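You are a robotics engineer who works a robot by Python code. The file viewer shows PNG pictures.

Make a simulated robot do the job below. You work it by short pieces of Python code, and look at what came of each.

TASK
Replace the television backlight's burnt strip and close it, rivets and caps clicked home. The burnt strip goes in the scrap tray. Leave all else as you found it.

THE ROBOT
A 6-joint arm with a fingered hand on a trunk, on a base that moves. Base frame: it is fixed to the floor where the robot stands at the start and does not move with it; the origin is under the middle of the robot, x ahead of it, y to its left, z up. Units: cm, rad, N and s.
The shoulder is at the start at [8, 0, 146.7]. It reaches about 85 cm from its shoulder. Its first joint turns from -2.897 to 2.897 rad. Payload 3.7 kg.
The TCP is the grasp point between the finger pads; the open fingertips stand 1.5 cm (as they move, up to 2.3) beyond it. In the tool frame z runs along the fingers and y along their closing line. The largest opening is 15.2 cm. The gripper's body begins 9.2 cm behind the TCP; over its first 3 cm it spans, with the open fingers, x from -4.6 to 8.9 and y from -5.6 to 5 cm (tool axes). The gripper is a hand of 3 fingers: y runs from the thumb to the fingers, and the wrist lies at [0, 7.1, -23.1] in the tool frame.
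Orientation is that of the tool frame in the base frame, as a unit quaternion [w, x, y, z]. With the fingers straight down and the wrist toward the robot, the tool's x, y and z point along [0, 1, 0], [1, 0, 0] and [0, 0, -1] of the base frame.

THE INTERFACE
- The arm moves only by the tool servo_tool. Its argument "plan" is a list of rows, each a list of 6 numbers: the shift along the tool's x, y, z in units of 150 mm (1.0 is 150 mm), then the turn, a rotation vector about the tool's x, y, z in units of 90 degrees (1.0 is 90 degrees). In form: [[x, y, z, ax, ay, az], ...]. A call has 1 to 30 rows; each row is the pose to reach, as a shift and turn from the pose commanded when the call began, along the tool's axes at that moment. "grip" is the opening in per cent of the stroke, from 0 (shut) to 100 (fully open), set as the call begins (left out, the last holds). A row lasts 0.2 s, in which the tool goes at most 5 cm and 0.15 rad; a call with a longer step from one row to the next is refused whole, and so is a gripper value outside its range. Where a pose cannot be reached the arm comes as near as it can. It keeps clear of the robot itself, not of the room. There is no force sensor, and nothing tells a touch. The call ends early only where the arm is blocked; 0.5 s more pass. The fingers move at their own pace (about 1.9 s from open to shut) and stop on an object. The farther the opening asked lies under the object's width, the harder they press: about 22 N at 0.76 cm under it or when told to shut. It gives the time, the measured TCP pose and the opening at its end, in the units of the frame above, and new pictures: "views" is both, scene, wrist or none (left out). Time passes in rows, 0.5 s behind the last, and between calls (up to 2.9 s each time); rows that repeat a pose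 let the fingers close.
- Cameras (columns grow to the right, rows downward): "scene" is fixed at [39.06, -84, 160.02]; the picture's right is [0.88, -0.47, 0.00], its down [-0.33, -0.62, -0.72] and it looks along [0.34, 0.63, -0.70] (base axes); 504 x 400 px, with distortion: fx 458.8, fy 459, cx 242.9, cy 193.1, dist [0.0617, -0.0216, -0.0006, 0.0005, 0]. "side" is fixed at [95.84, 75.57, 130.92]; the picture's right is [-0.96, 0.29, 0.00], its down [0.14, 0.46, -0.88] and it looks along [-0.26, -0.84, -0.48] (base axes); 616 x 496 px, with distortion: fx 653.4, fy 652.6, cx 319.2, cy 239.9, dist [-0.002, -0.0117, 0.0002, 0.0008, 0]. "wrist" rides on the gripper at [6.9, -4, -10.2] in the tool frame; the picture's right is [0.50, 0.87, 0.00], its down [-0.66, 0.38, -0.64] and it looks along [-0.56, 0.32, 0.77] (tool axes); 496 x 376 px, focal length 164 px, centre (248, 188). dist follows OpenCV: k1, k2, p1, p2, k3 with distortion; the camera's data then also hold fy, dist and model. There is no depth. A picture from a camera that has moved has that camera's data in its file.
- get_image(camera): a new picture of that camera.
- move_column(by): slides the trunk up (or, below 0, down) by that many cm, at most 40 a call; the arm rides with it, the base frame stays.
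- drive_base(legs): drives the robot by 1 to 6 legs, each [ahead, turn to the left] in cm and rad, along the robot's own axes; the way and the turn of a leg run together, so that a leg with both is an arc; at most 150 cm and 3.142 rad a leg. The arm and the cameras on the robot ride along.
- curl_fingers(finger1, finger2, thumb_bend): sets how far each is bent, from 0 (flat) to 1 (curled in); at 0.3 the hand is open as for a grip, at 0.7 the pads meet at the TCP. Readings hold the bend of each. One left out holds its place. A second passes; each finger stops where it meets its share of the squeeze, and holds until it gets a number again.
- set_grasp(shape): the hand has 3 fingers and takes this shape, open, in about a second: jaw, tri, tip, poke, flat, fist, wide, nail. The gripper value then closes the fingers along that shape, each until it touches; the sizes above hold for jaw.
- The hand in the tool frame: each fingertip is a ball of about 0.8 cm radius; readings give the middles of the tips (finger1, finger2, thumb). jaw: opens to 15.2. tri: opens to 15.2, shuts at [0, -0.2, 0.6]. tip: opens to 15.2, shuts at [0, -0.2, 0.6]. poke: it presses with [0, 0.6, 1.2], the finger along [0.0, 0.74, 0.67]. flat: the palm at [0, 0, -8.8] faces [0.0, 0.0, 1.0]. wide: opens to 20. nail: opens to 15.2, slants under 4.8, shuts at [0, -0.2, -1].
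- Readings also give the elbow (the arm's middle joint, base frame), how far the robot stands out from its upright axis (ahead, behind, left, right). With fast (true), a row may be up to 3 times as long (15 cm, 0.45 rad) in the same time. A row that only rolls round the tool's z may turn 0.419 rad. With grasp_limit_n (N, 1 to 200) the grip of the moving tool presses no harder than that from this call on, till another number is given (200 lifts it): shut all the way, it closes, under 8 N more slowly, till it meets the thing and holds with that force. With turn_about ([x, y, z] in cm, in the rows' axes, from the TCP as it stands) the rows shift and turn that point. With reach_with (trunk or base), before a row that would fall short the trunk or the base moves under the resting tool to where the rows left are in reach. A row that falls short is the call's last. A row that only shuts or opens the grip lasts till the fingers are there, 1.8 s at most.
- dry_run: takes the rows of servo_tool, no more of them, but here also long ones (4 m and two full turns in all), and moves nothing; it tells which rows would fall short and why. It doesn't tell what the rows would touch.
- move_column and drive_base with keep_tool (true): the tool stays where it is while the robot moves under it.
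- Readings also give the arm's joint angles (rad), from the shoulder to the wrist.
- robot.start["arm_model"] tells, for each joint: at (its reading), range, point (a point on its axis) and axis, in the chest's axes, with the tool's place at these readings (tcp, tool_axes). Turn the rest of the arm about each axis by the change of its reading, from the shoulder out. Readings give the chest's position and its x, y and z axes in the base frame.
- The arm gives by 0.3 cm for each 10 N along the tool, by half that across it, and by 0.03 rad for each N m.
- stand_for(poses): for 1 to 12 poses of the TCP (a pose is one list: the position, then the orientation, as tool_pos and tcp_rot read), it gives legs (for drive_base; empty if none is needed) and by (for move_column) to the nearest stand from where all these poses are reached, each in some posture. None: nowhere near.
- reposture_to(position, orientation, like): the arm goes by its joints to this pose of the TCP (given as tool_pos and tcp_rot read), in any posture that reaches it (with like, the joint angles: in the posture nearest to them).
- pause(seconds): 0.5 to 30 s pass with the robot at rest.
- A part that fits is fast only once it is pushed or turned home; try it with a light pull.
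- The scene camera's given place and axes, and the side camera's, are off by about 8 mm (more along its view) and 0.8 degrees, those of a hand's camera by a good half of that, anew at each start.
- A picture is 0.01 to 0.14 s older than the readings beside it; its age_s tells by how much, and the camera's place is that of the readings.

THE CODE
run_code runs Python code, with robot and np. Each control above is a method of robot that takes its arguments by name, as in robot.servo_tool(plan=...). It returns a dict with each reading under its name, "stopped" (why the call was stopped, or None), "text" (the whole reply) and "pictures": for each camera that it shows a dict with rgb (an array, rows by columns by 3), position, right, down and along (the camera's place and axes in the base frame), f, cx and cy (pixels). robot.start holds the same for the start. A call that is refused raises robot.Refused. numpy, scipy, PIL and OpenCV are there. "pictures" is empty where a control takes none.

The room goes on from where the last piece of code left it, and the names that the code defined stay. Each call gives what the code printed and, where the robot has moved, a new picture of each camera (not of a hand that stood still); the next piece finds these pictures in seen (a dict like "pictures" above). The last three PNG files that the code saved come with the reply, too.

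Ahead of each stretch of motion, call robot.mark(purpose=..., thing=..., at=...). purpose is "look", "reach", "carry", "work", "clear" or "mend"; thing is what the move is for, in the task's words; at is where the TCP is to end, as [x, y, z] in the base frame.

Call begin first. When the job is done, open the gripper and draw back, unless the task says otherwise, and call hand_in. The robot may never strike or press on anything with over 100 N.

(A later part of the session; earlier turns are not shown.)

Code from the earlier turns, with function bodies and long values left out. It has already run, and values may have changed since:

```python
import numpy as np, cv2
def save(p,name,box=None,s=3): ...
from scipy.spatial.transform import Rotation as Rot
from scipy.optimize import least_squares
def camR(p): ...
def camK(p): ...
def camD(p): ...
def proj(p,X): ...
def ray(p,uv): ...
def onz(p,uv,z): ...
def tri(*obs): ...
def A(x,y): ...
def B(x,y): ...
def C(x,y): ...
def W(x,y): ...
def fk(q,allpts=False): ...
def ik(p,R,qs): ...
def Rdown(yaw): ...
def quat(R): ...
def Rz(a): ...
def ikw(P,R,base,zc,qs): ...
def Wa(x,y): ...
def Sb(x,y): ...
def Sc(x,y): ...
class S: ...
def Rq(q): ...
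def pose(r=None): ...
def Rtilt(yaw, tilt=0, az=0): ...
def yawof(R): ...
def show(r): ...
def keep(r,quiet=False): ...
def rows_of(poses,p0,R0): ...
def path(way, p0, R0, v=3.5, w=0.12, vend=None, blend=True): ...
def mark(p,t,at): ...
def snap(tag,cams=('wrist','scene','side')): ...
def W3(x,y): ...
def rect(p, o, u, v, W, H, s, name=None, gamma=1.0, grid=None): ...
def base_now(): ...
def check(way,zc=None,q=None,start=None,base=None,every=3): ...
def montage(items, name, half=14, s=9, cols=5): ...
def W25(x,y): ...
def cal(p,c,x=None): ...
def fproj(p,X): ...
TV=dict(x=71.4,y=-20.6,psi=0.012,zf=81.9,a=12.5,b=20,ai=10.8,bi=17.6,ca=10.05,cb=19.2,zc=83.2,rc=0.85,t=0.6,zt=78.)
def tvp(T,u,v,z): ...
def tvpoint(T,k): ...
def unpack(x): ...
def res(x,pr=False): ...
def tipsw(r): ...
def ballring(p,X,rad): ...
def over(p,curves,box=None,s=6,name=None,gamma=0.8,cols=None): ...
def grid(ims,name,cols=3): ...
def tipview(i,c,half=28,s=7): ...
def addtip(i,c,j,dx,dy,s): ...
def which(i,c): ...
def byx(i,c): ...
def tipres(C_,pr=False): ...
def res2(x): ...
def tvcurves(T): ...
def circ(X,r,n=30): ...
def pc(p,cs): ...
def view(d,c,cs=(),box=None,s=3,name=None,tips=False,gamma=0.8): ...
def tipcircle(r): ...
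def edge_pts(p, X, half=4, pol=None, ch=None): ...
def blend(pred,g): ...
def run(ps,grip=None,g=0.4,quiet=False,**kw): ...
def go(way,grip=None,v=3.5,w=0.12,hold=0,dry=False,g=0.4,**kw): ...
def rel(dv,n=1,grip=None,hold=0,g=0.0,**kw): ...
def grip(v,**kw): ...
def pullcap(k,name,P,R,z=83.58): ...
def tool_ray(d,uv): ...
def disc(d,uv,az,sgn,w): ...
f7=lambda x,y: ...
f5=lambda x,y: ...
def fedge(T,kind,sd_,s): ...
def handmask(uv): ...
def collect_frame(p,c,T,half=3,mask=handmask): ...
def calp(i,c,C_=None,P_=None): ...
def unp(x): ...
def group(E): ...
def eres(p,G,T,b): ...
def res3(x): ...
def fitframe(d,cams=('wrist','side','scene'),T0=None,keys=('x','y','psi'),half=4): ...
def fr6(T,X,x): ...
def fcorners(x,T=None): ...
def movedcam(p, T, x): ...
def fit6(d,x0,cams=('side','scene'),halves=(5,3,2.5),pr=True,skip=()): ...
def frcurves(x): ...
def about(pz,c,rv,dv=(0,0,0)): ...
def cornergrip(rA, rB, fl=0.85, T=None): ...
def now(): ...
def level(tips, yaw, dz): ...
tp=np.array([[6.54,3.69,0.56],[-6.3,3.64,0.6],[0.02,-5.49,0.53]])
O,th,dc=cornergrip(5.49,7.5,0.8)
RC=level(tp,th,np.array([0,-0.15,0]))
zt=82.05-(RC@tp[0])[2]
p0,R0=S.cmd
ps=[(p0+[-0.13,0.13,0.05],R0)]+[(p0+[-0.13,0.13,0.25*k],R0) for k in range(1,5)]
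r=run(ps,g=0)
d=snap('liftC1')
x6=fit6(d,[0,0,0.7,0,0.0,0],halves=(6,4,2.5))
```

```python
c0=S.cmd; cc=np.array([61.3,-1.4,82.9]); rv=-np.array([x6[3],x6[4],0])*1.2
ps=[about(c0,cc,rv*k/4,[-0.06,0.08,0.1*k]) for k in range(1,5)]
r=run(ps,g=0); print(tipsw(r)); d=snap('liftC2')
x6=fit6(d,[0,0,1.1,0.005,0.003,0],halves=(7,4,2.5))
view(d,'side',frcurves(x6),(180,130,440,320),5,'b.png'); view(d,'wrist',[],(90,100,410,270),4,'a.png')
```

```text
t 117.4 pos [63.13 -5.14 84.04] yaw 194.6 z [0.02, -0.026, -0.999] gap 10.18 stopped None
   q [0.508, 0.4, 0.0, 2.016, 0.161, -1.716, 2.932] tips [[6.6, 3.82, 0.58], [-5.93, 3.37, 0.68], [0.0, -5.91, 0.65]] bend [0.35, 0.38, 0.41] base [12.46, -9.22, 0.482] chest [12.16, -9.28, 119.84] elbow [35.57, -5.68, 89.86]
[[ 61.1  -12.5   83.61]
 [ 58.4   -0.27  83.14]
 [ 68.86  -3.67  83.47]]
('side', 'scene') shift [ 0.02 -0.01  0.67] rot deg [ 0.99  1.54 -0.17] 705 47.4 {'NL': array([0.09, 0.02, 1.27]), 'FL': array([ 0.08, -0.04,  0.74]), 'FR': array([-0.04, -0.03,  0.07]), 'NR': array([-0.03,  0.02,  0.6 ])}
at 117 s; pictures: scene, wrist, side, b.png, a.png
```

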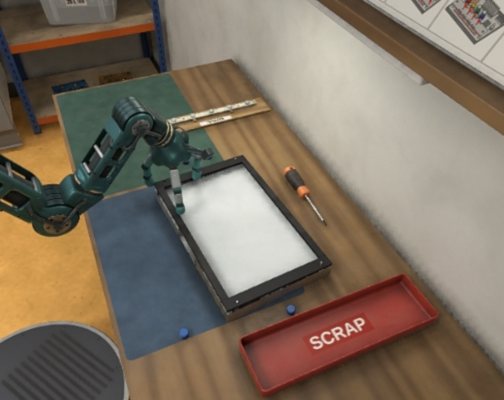

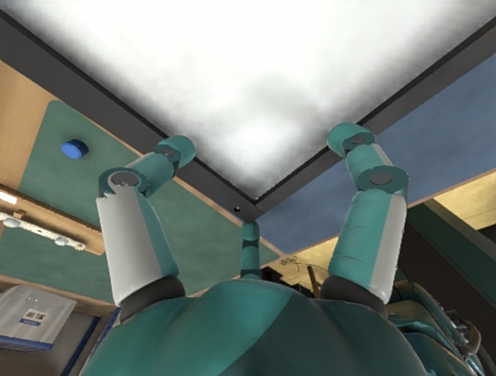

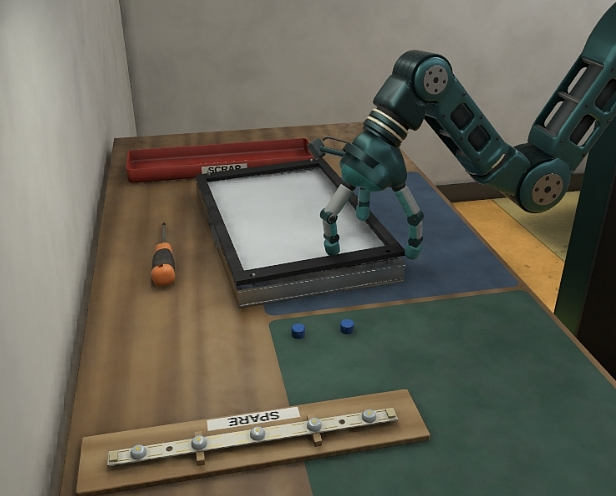

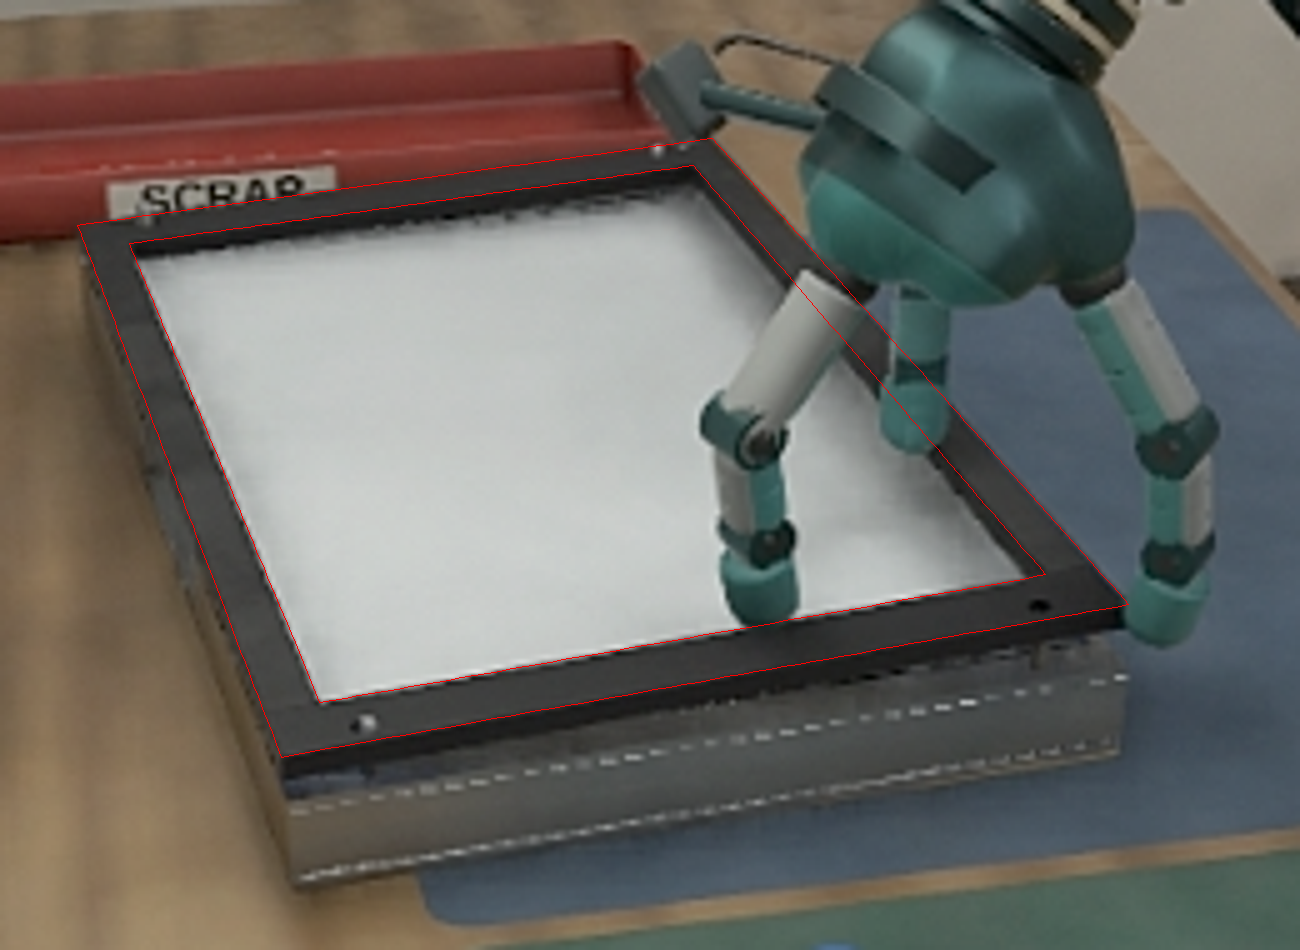

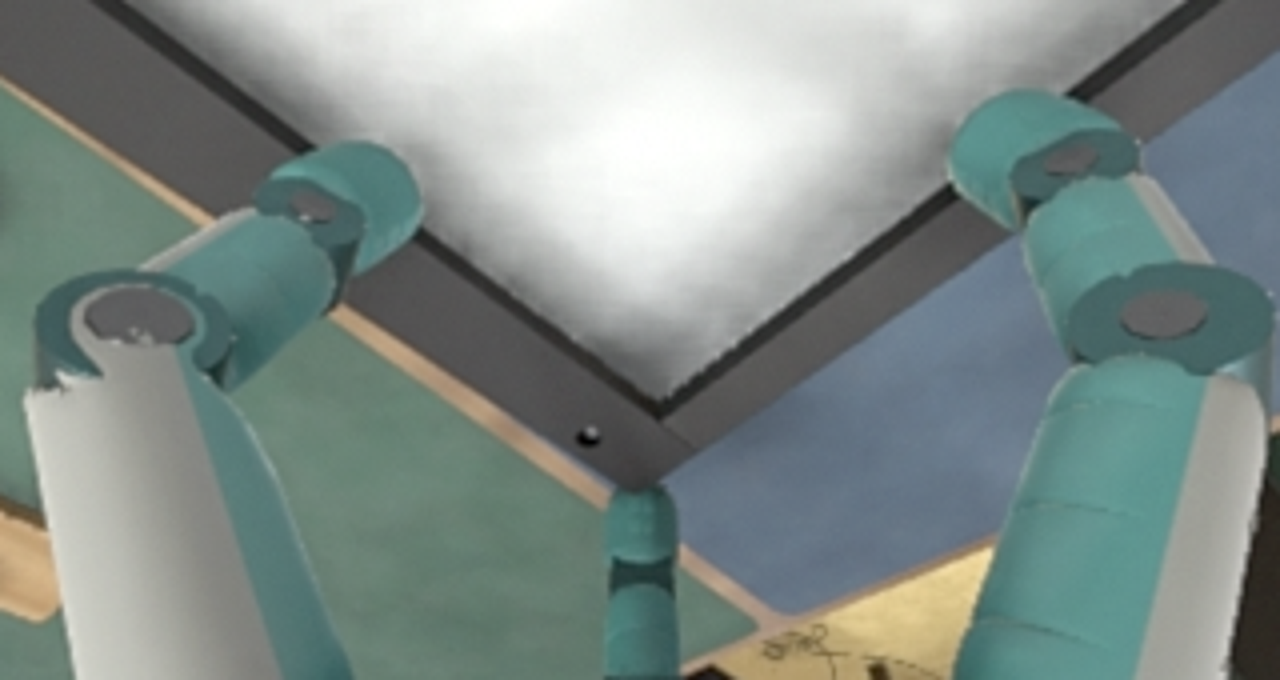

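```python
d2=snap('liftC2b'); x7=fit6(d2,x6,halves=(4,2.5))
view(d2,'scene',[],(300,245,345,285),20,'a.png',gamma=0.6)
view(d2,'side',[],(190,160,235,195),20,'b.png',gamma=0.6)
view(d2,'scene',[],(165,195,250,325),8,'c.png',gamma=0.7)
```

```text
('side', 'scene') shift [ 0.02 -0.01  0.67] rot deg [ 0.99  1.54 -0.17] 704 47.3 {'NL': array([0.09, 0.02, 1.27]), 'FL': array([ 0.08, -0.04,  0.74]), 'FR': array([-0.04, -0.03,  0.07]), 'NR': array([-0.03,  0.02,  0.61])}
at 117 s; pictures: a.png, b.png, c.png
```

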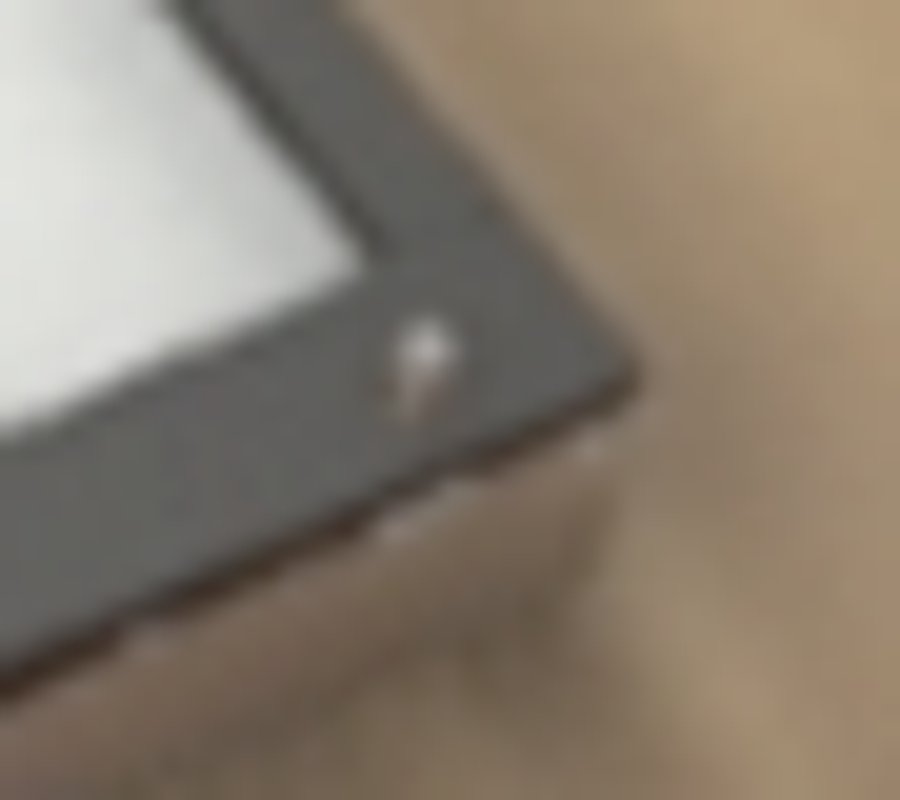

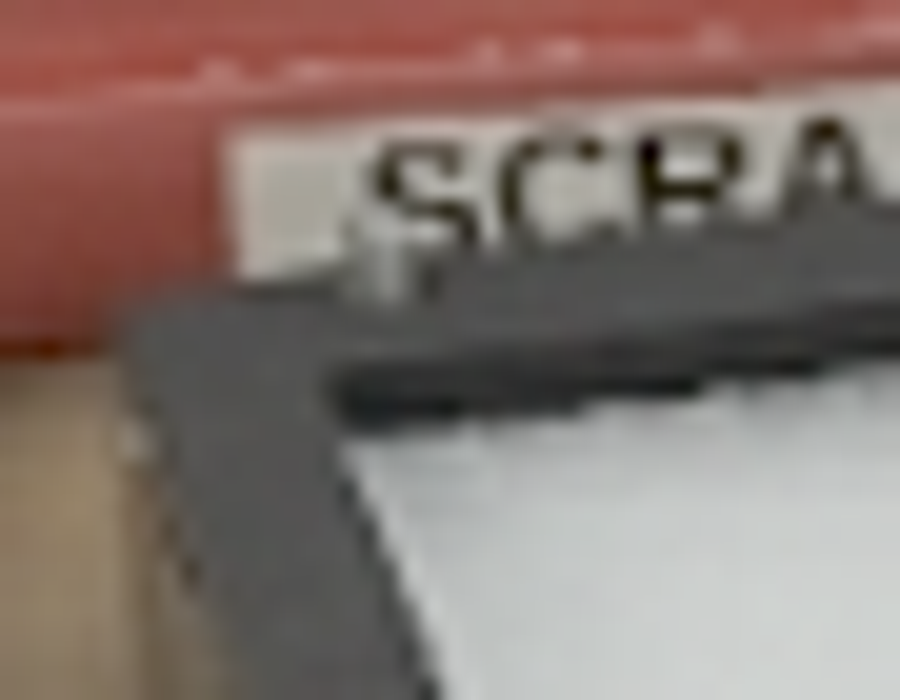

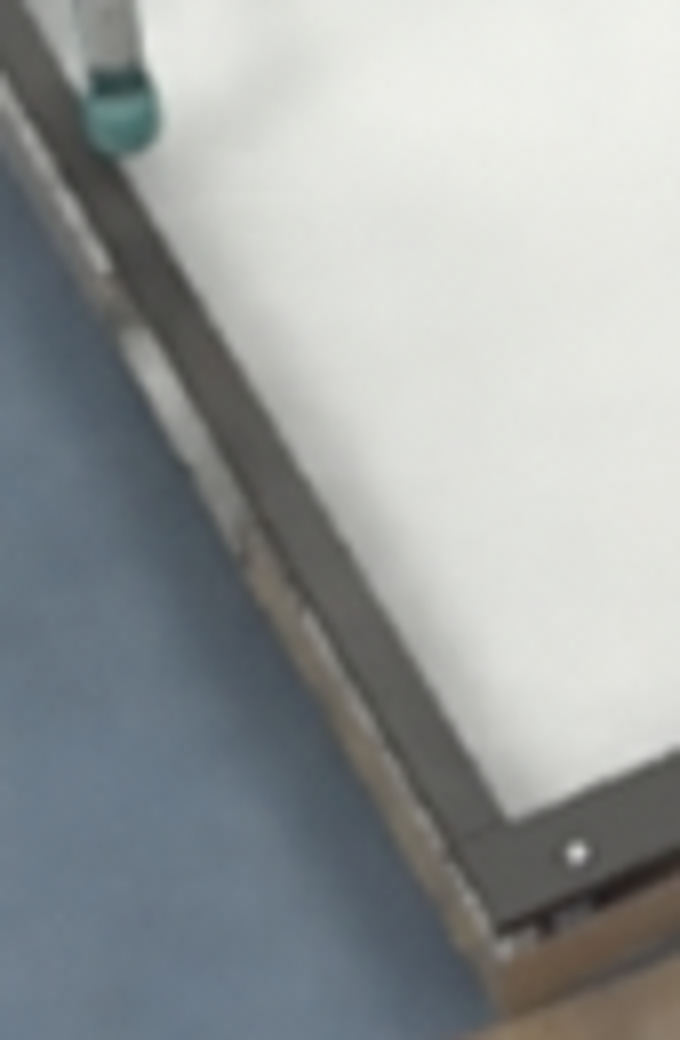

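```python
r=keep(robot.pause(seconds=2)); print(tipsw(r)); d2=snap('liftC2c'); x7=fit6(d2,x6,halves=(4,2.5))
view(d2,'wrist',[],(90,100,410,270),4,'a.png')
```

```text
t 119.4 pos [63.13 -5.14 84.05] yaw 194.6 z [0.02, -0.026, -0.999] gap 10.19 stopped None
   q [0.508, 0.4, 0.0, 2.016, 0.161, -1.716, 2.934] tips [[6.6, 3.82, 0.58], [-5.93, 3.37, 0.68], [0.0, -5.91, 0.65]] bend [0.34, 0.38, 0.41] base [12.46, -9.22, 0.482] chest [12.17, -9.29, 119.84] elbow [35.57, -5.68, 89.86]
[[ 61.1  -12.5   83.62]
 [ 58.4   -0.27  83.15]
 [ 68.86  -3.67  83.48]]
('side', 'scene') shift [ 0.03 -0.01  0.68] rot deg [ 0.98  1.61 -0.16] 704 48.4 {'NL': array([0.09, 0.01, 1.29]), 'FL': array([ 0.08, -0.04,  0.73]), 'FR': array([-0.04, -0.03,  0.07]), 'NR': array([-0.03,  0.02,  0.63])}
at 119 s; pictures: scene, wrist, side, a.png
```

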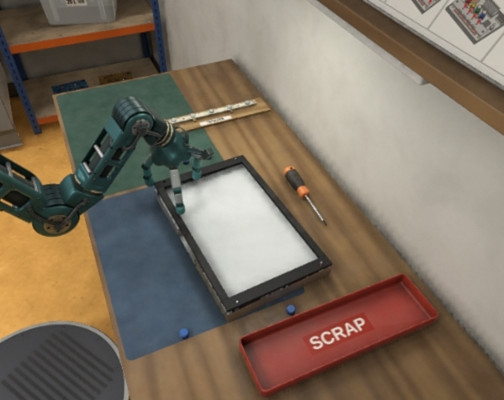

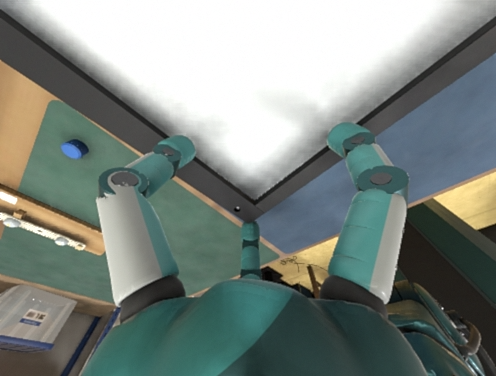

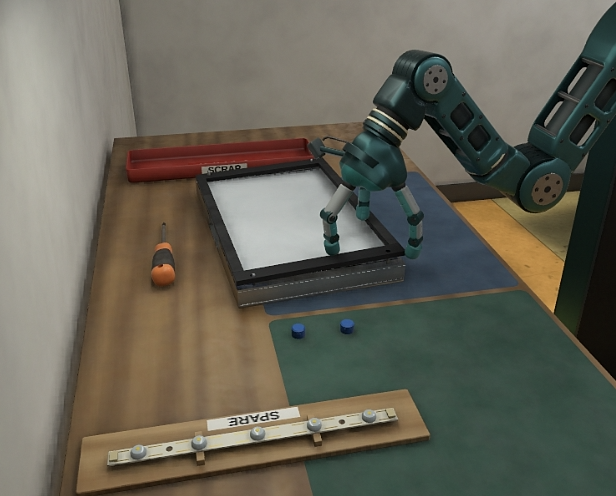

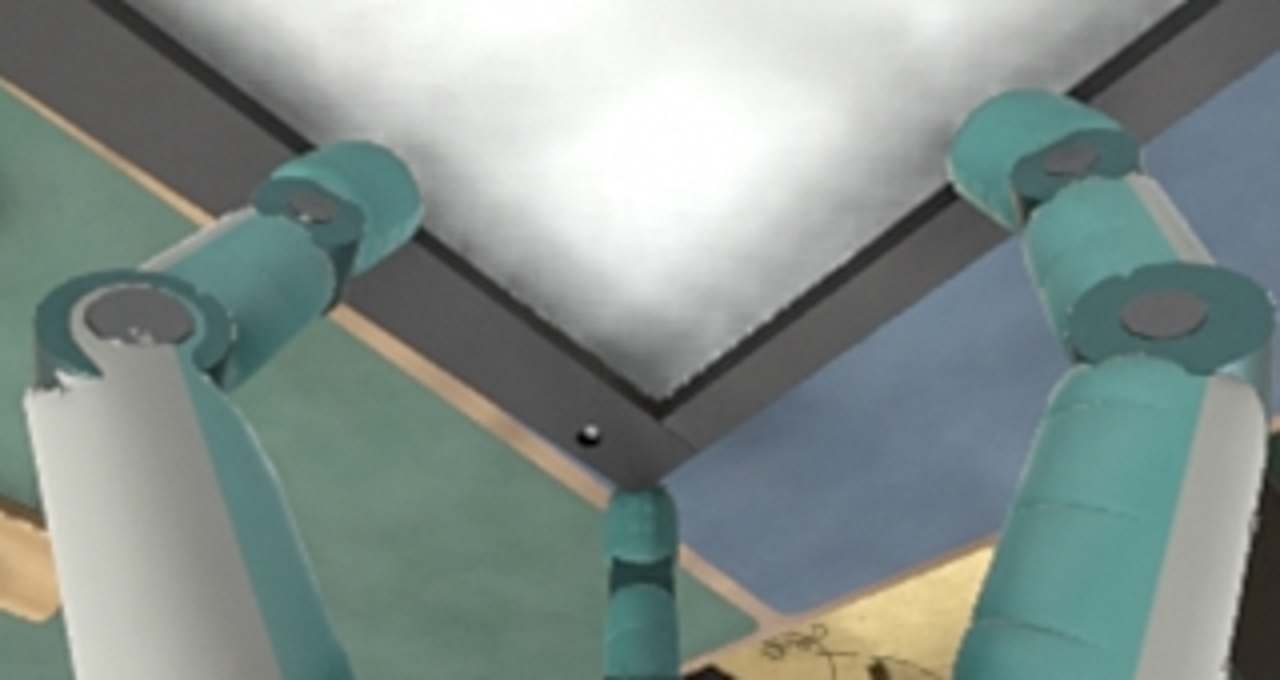

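```python
import inspect
d={c:robot.get_image(camera=c) for c in ('scene','side','wrist')}
print({k:(type(v), list(v.keys())[:20]) for k,v in d.items()})
print(S.r['text'])
```

```text
{'scene': (<class 'dict'>, ['stopped', 'text', 'taken', 'pictures']), 'side': (<class 'dict'>, ['stopped', 'text', 'taken', 'pictures']), 'wrist': (<class 'dict'>, ['stopped', 'text', 'taken', 'pictures'])}
time_s: 119.4
tool_pos: [63.13, -5.14, 84.05]
tcp_rot: [0.004, 0.791, -0.612, 0.016]
finger_gap: 10.19
shape: fingers
bend: [0.34, 0.38, 0.41]
fingertips: [[6.6, 3.82, 0.58], [-5.93, 3.37, 0.68], [0.0, -5.91, 0.65]]
joint angles: [0.508, 0.4, 0.0, 2.016, 0.161, -1.716, 2.934]
elbow: [35.57, -5.68, 89.86]
trunk travel left (down, up): [-55.9, 28.1]
robot x, y, heading: [12.46, -9.22, 0.482]
stands out: [55.5, 26.8, 30.4, 30.4]
chest position: [12.17, -9.29, 119.84]
chest axes: [[0.8853, 0.4651, 0.0], [-0.4651, 0.8853, 0.0001], [0.0, -0.0001, 1.0]]
at 119 s; pictures: none, as the robot has not moved
```

```python
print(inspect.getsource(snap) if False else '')
d=snap('t')
print(d.keys())
view(d,'scene',box=None,s=2,name='a.png')
view(d,'side',box=None,s=2,name='b.png')
view(d,'wrist',box=None,s=2,name='c.png')
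```

```text
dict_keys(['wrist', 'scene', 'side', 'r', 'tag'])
at 119 s; pictures: a.png, b.png, c.png
```

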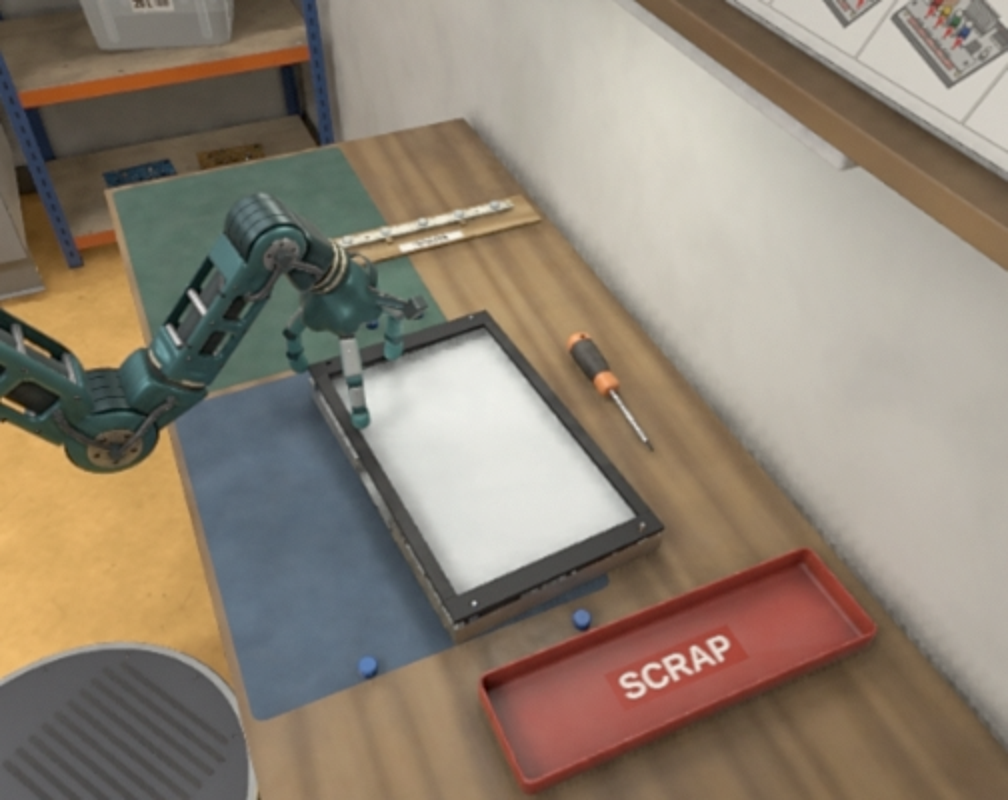

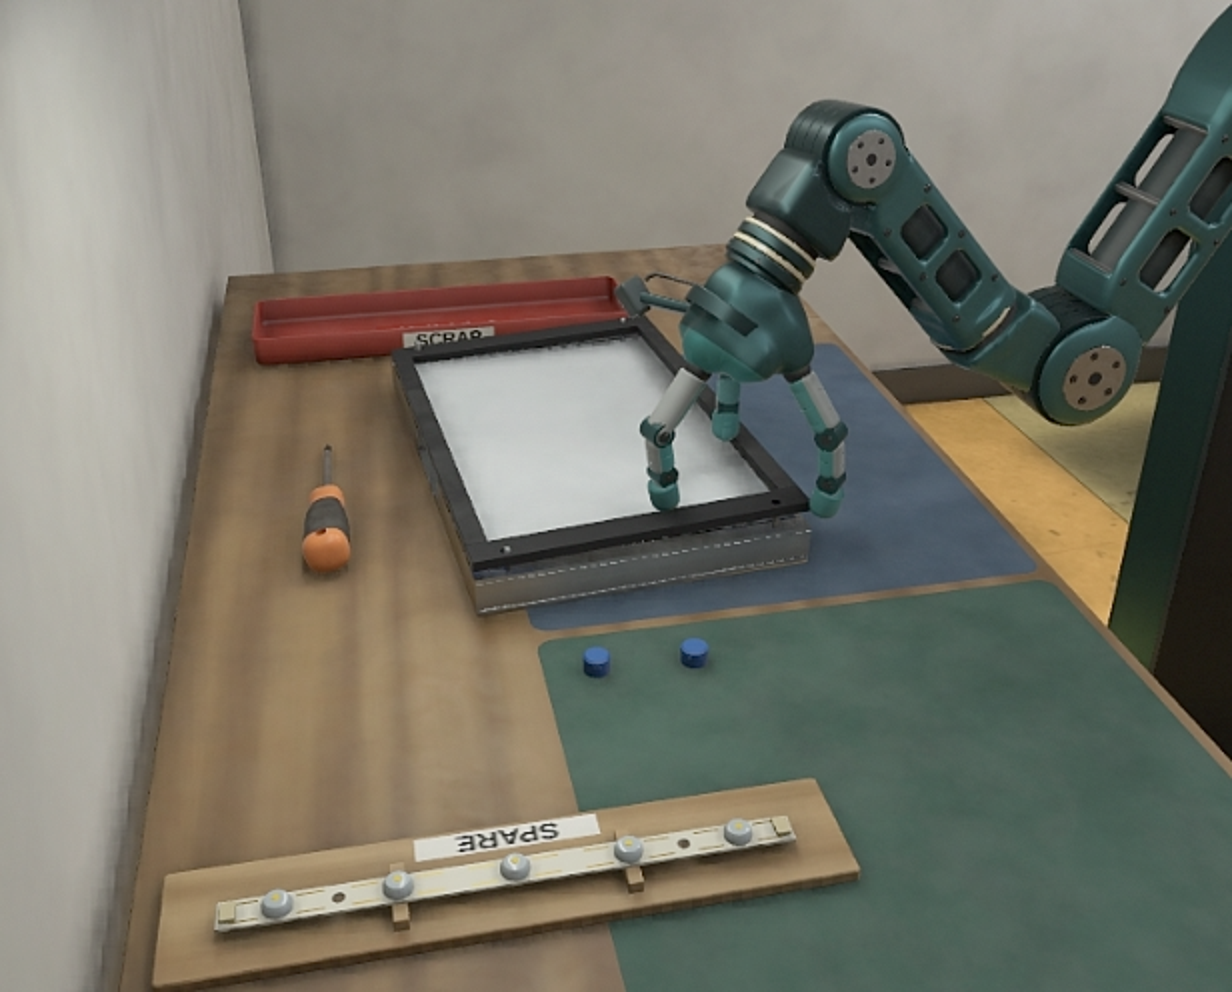

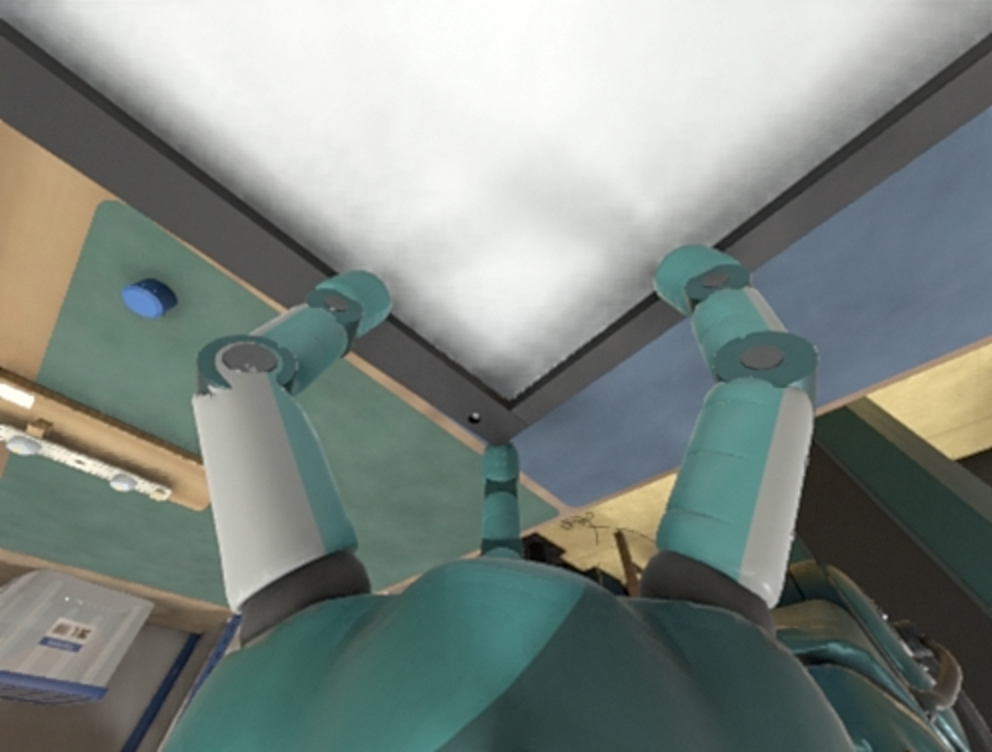

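```python
view(d,'scene',box=(145,175,245,325),s=7,name='a.png',gamma=0.6)
view(d,'side',box=(215,225,425,315),s=6,name='b.png',gamma=0.55)
view(d,'side',box=(185,165,265,310),s=7,name='c.png',gamma=0.55)
```

```text
at 119 s; pictures: a.png, b.png, c.png
```

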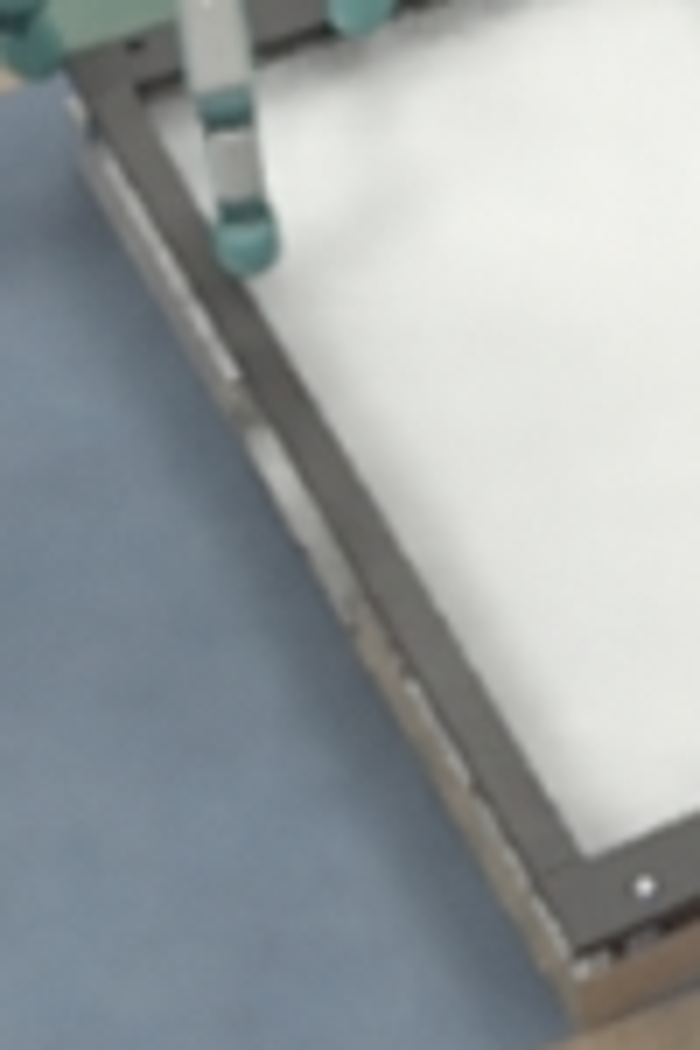

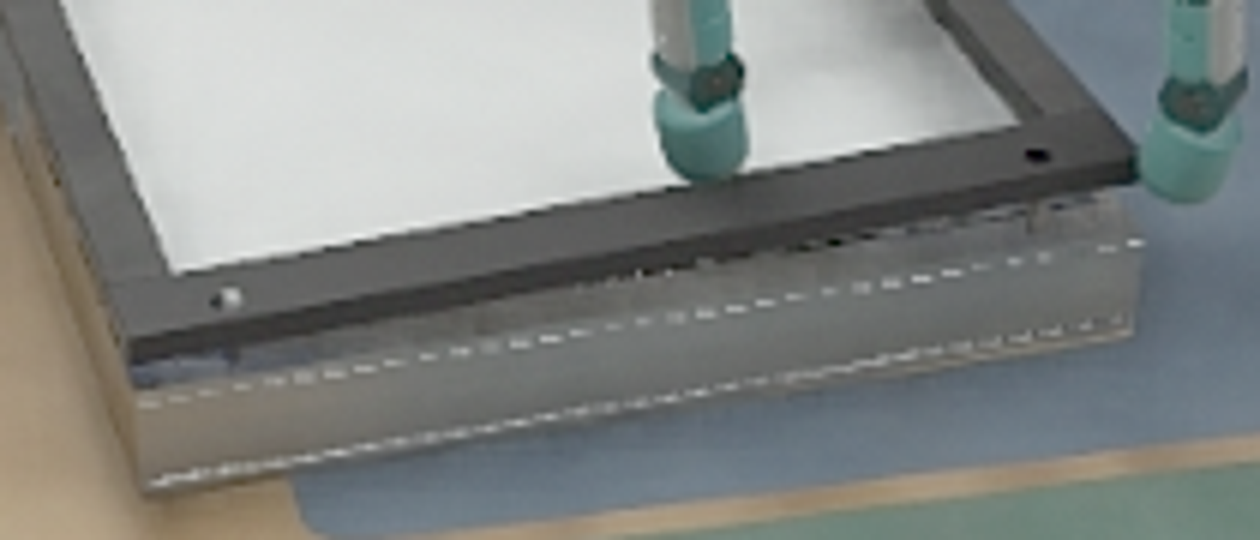

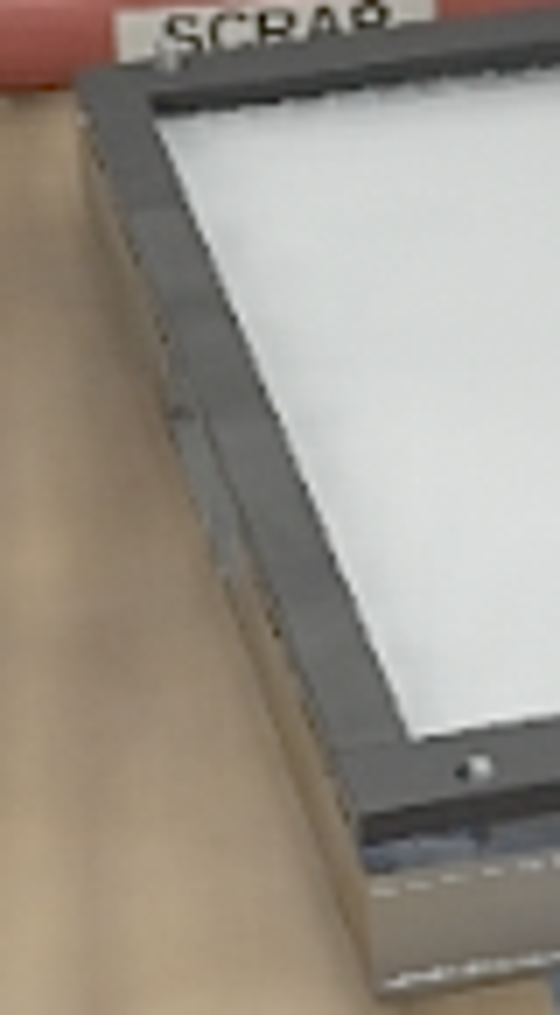

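```python
view(S.pics[5],'wrist',s=3,name='a.png',gamma=0.6)
view(S.pics[38],'wrist',s=3,name='b.png',gamma=0.6)
view(S.pics[38],'scene',box=(135,165,345,325),s=5,name='c.png',gamma=0.6)
```

```text
at 119 s; pictures: a.png, b.png, c.png
```

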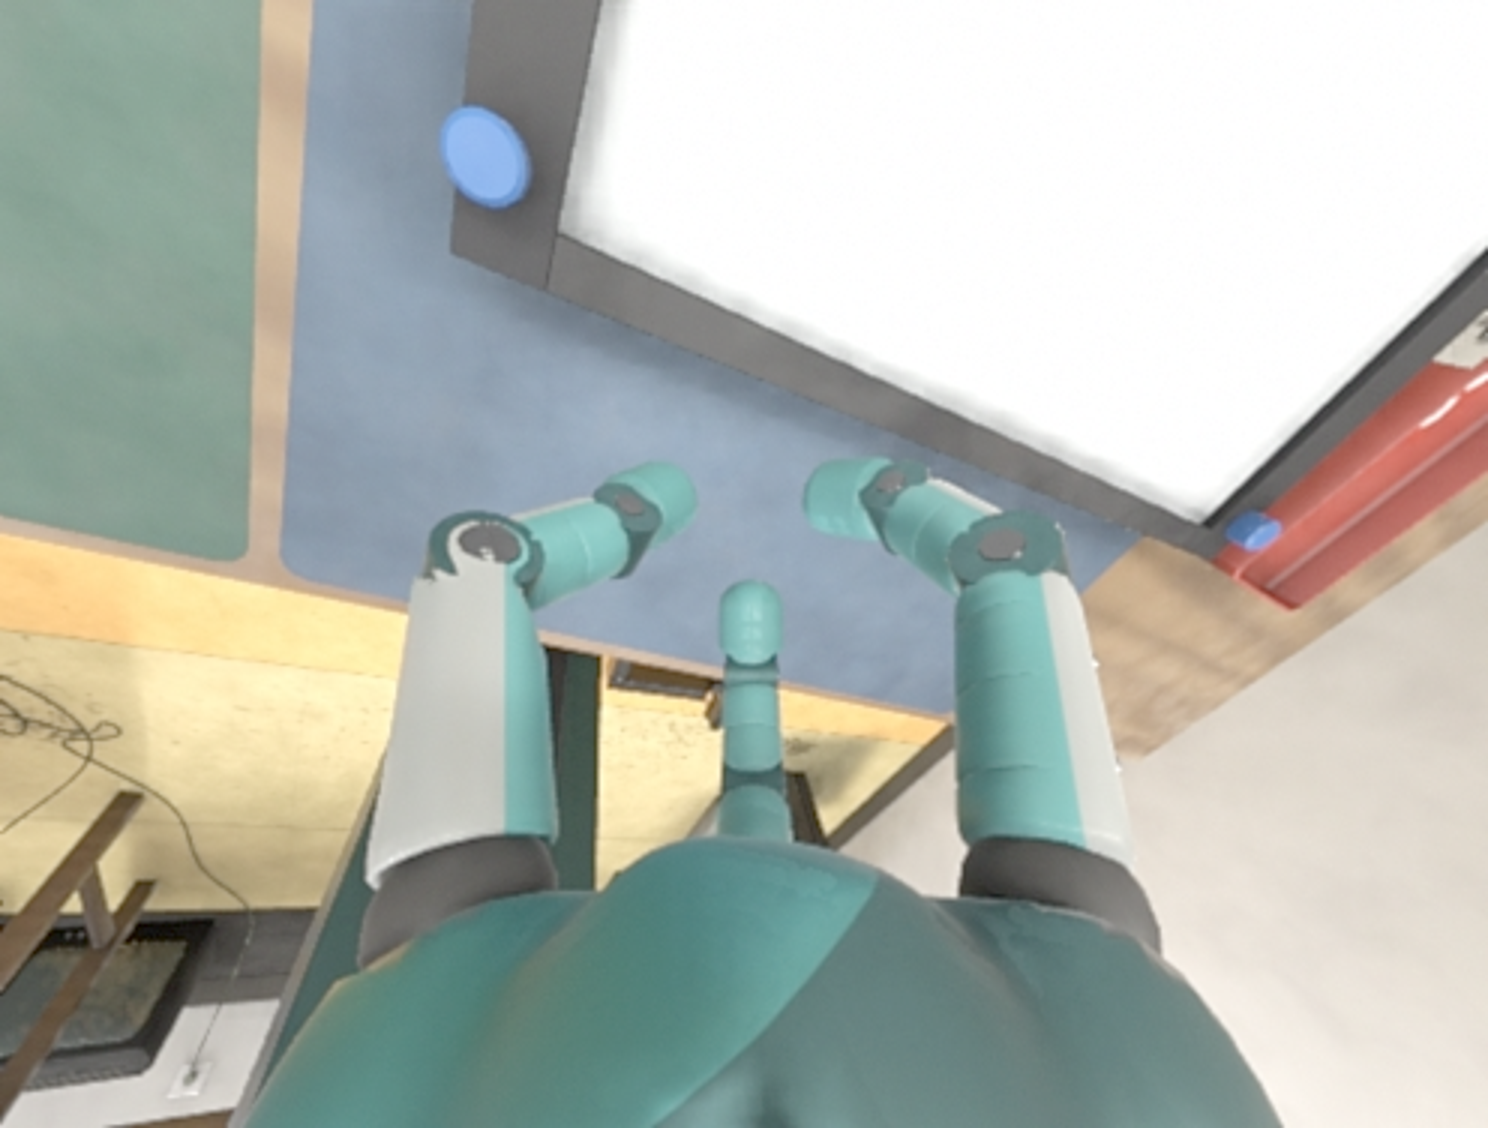

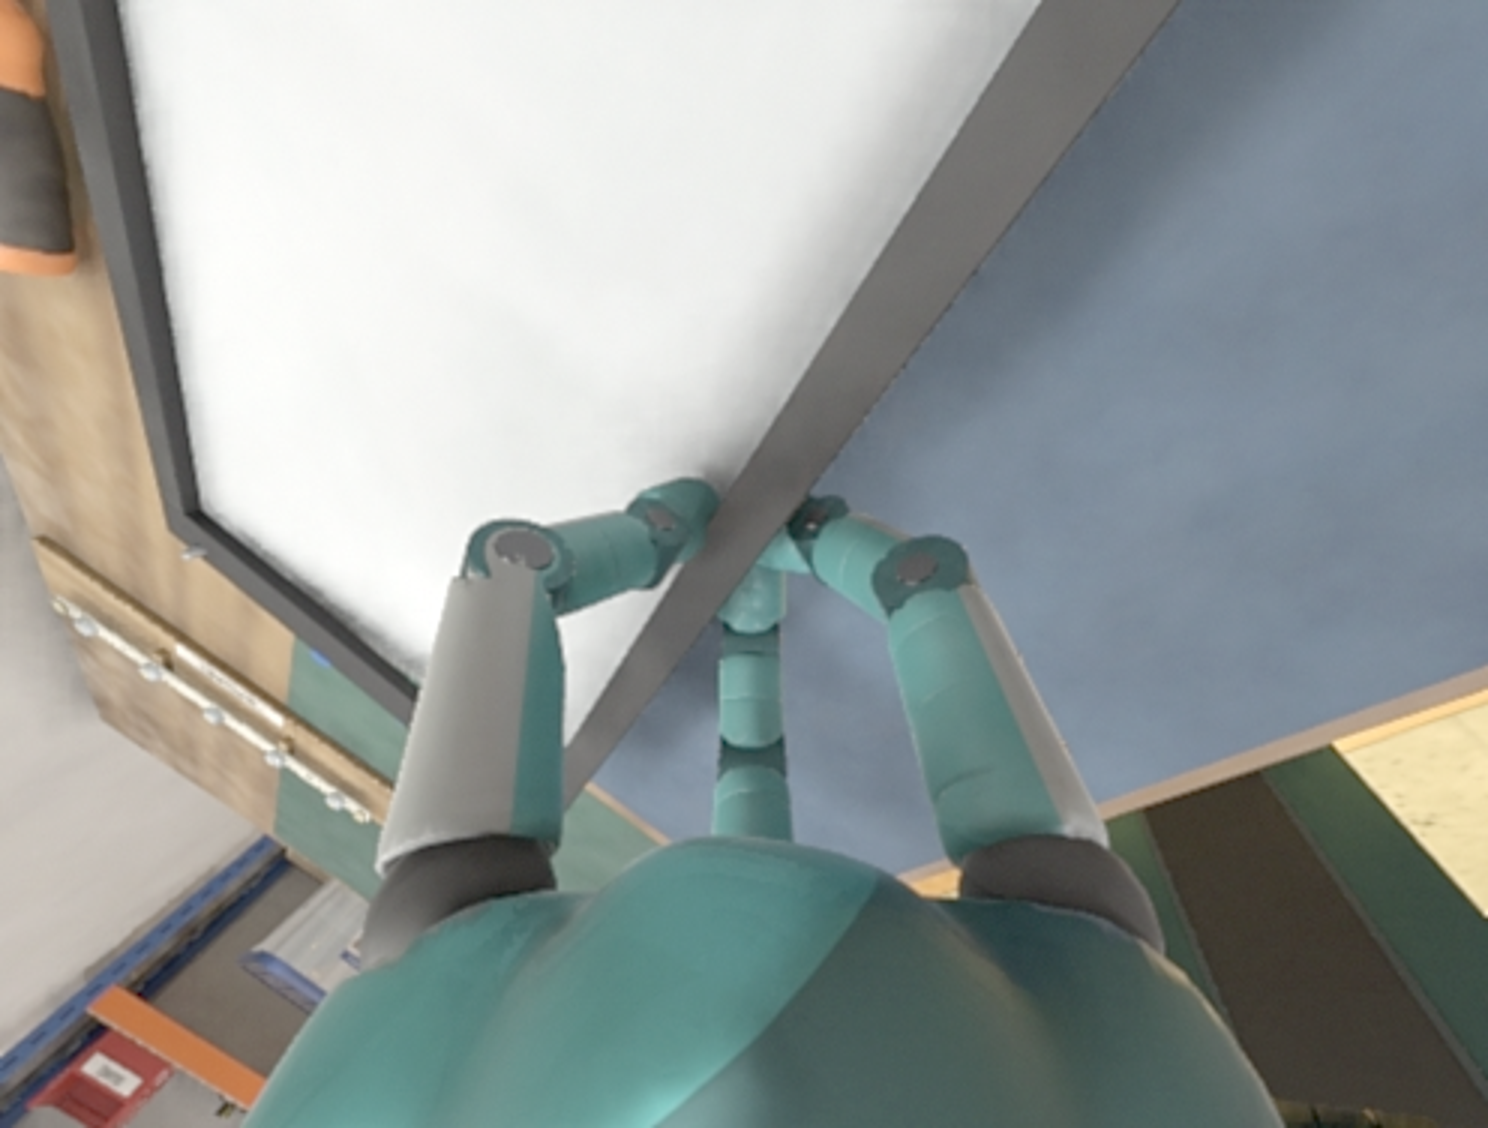

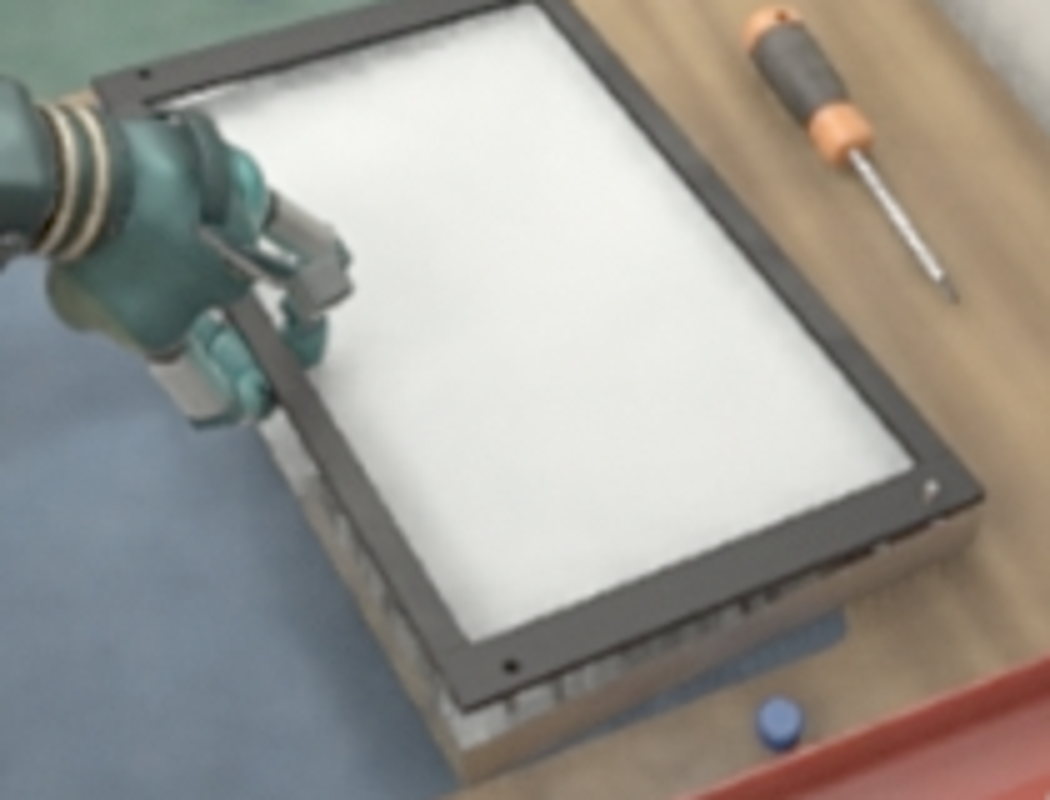

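```python
ims=[]
for i in (0,1,2,3,4,29,30,31,32):
    d_=S.pics[i]; p=cal(d_['wrist'],'wrist')
    uv=fproj(p,np.array([[59,-20.6,80.]]))
    print(i,d_['tag'],np.round(p['position'],1),np.round(uv,0))
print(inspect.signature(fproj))
```

```text
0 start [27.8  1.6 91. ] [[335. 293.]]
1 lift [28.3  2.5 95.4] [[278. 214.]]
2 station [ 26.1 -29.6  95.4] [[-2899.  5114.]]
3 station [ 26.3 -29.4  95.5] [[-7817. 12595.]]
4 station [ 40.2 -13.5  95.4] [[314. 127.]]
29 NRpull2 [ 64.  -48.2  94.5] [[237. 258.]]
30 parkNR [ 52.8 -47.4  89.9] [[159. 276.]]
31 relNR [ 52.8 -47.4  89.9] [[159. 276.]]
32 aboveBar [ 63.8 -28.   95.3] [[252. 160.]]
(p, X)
at 119 s; pictures: none, as the robot has not moved
```

```python
view(S.pics[4],'wrist',box=(240,60,400,200),s=7,name='a.png',gamma=0.7)
view(S.pics[1],'wrist',box=(210,160,350,270),s=7,name='b.png',gamma=0.7)
view(S.pics[30],'wrist',box=(110,200,230,330),s=7,name='c.png',gamma=0.7)
```

```text
at 119 s; pictures: a.png, b.png, c.png
```

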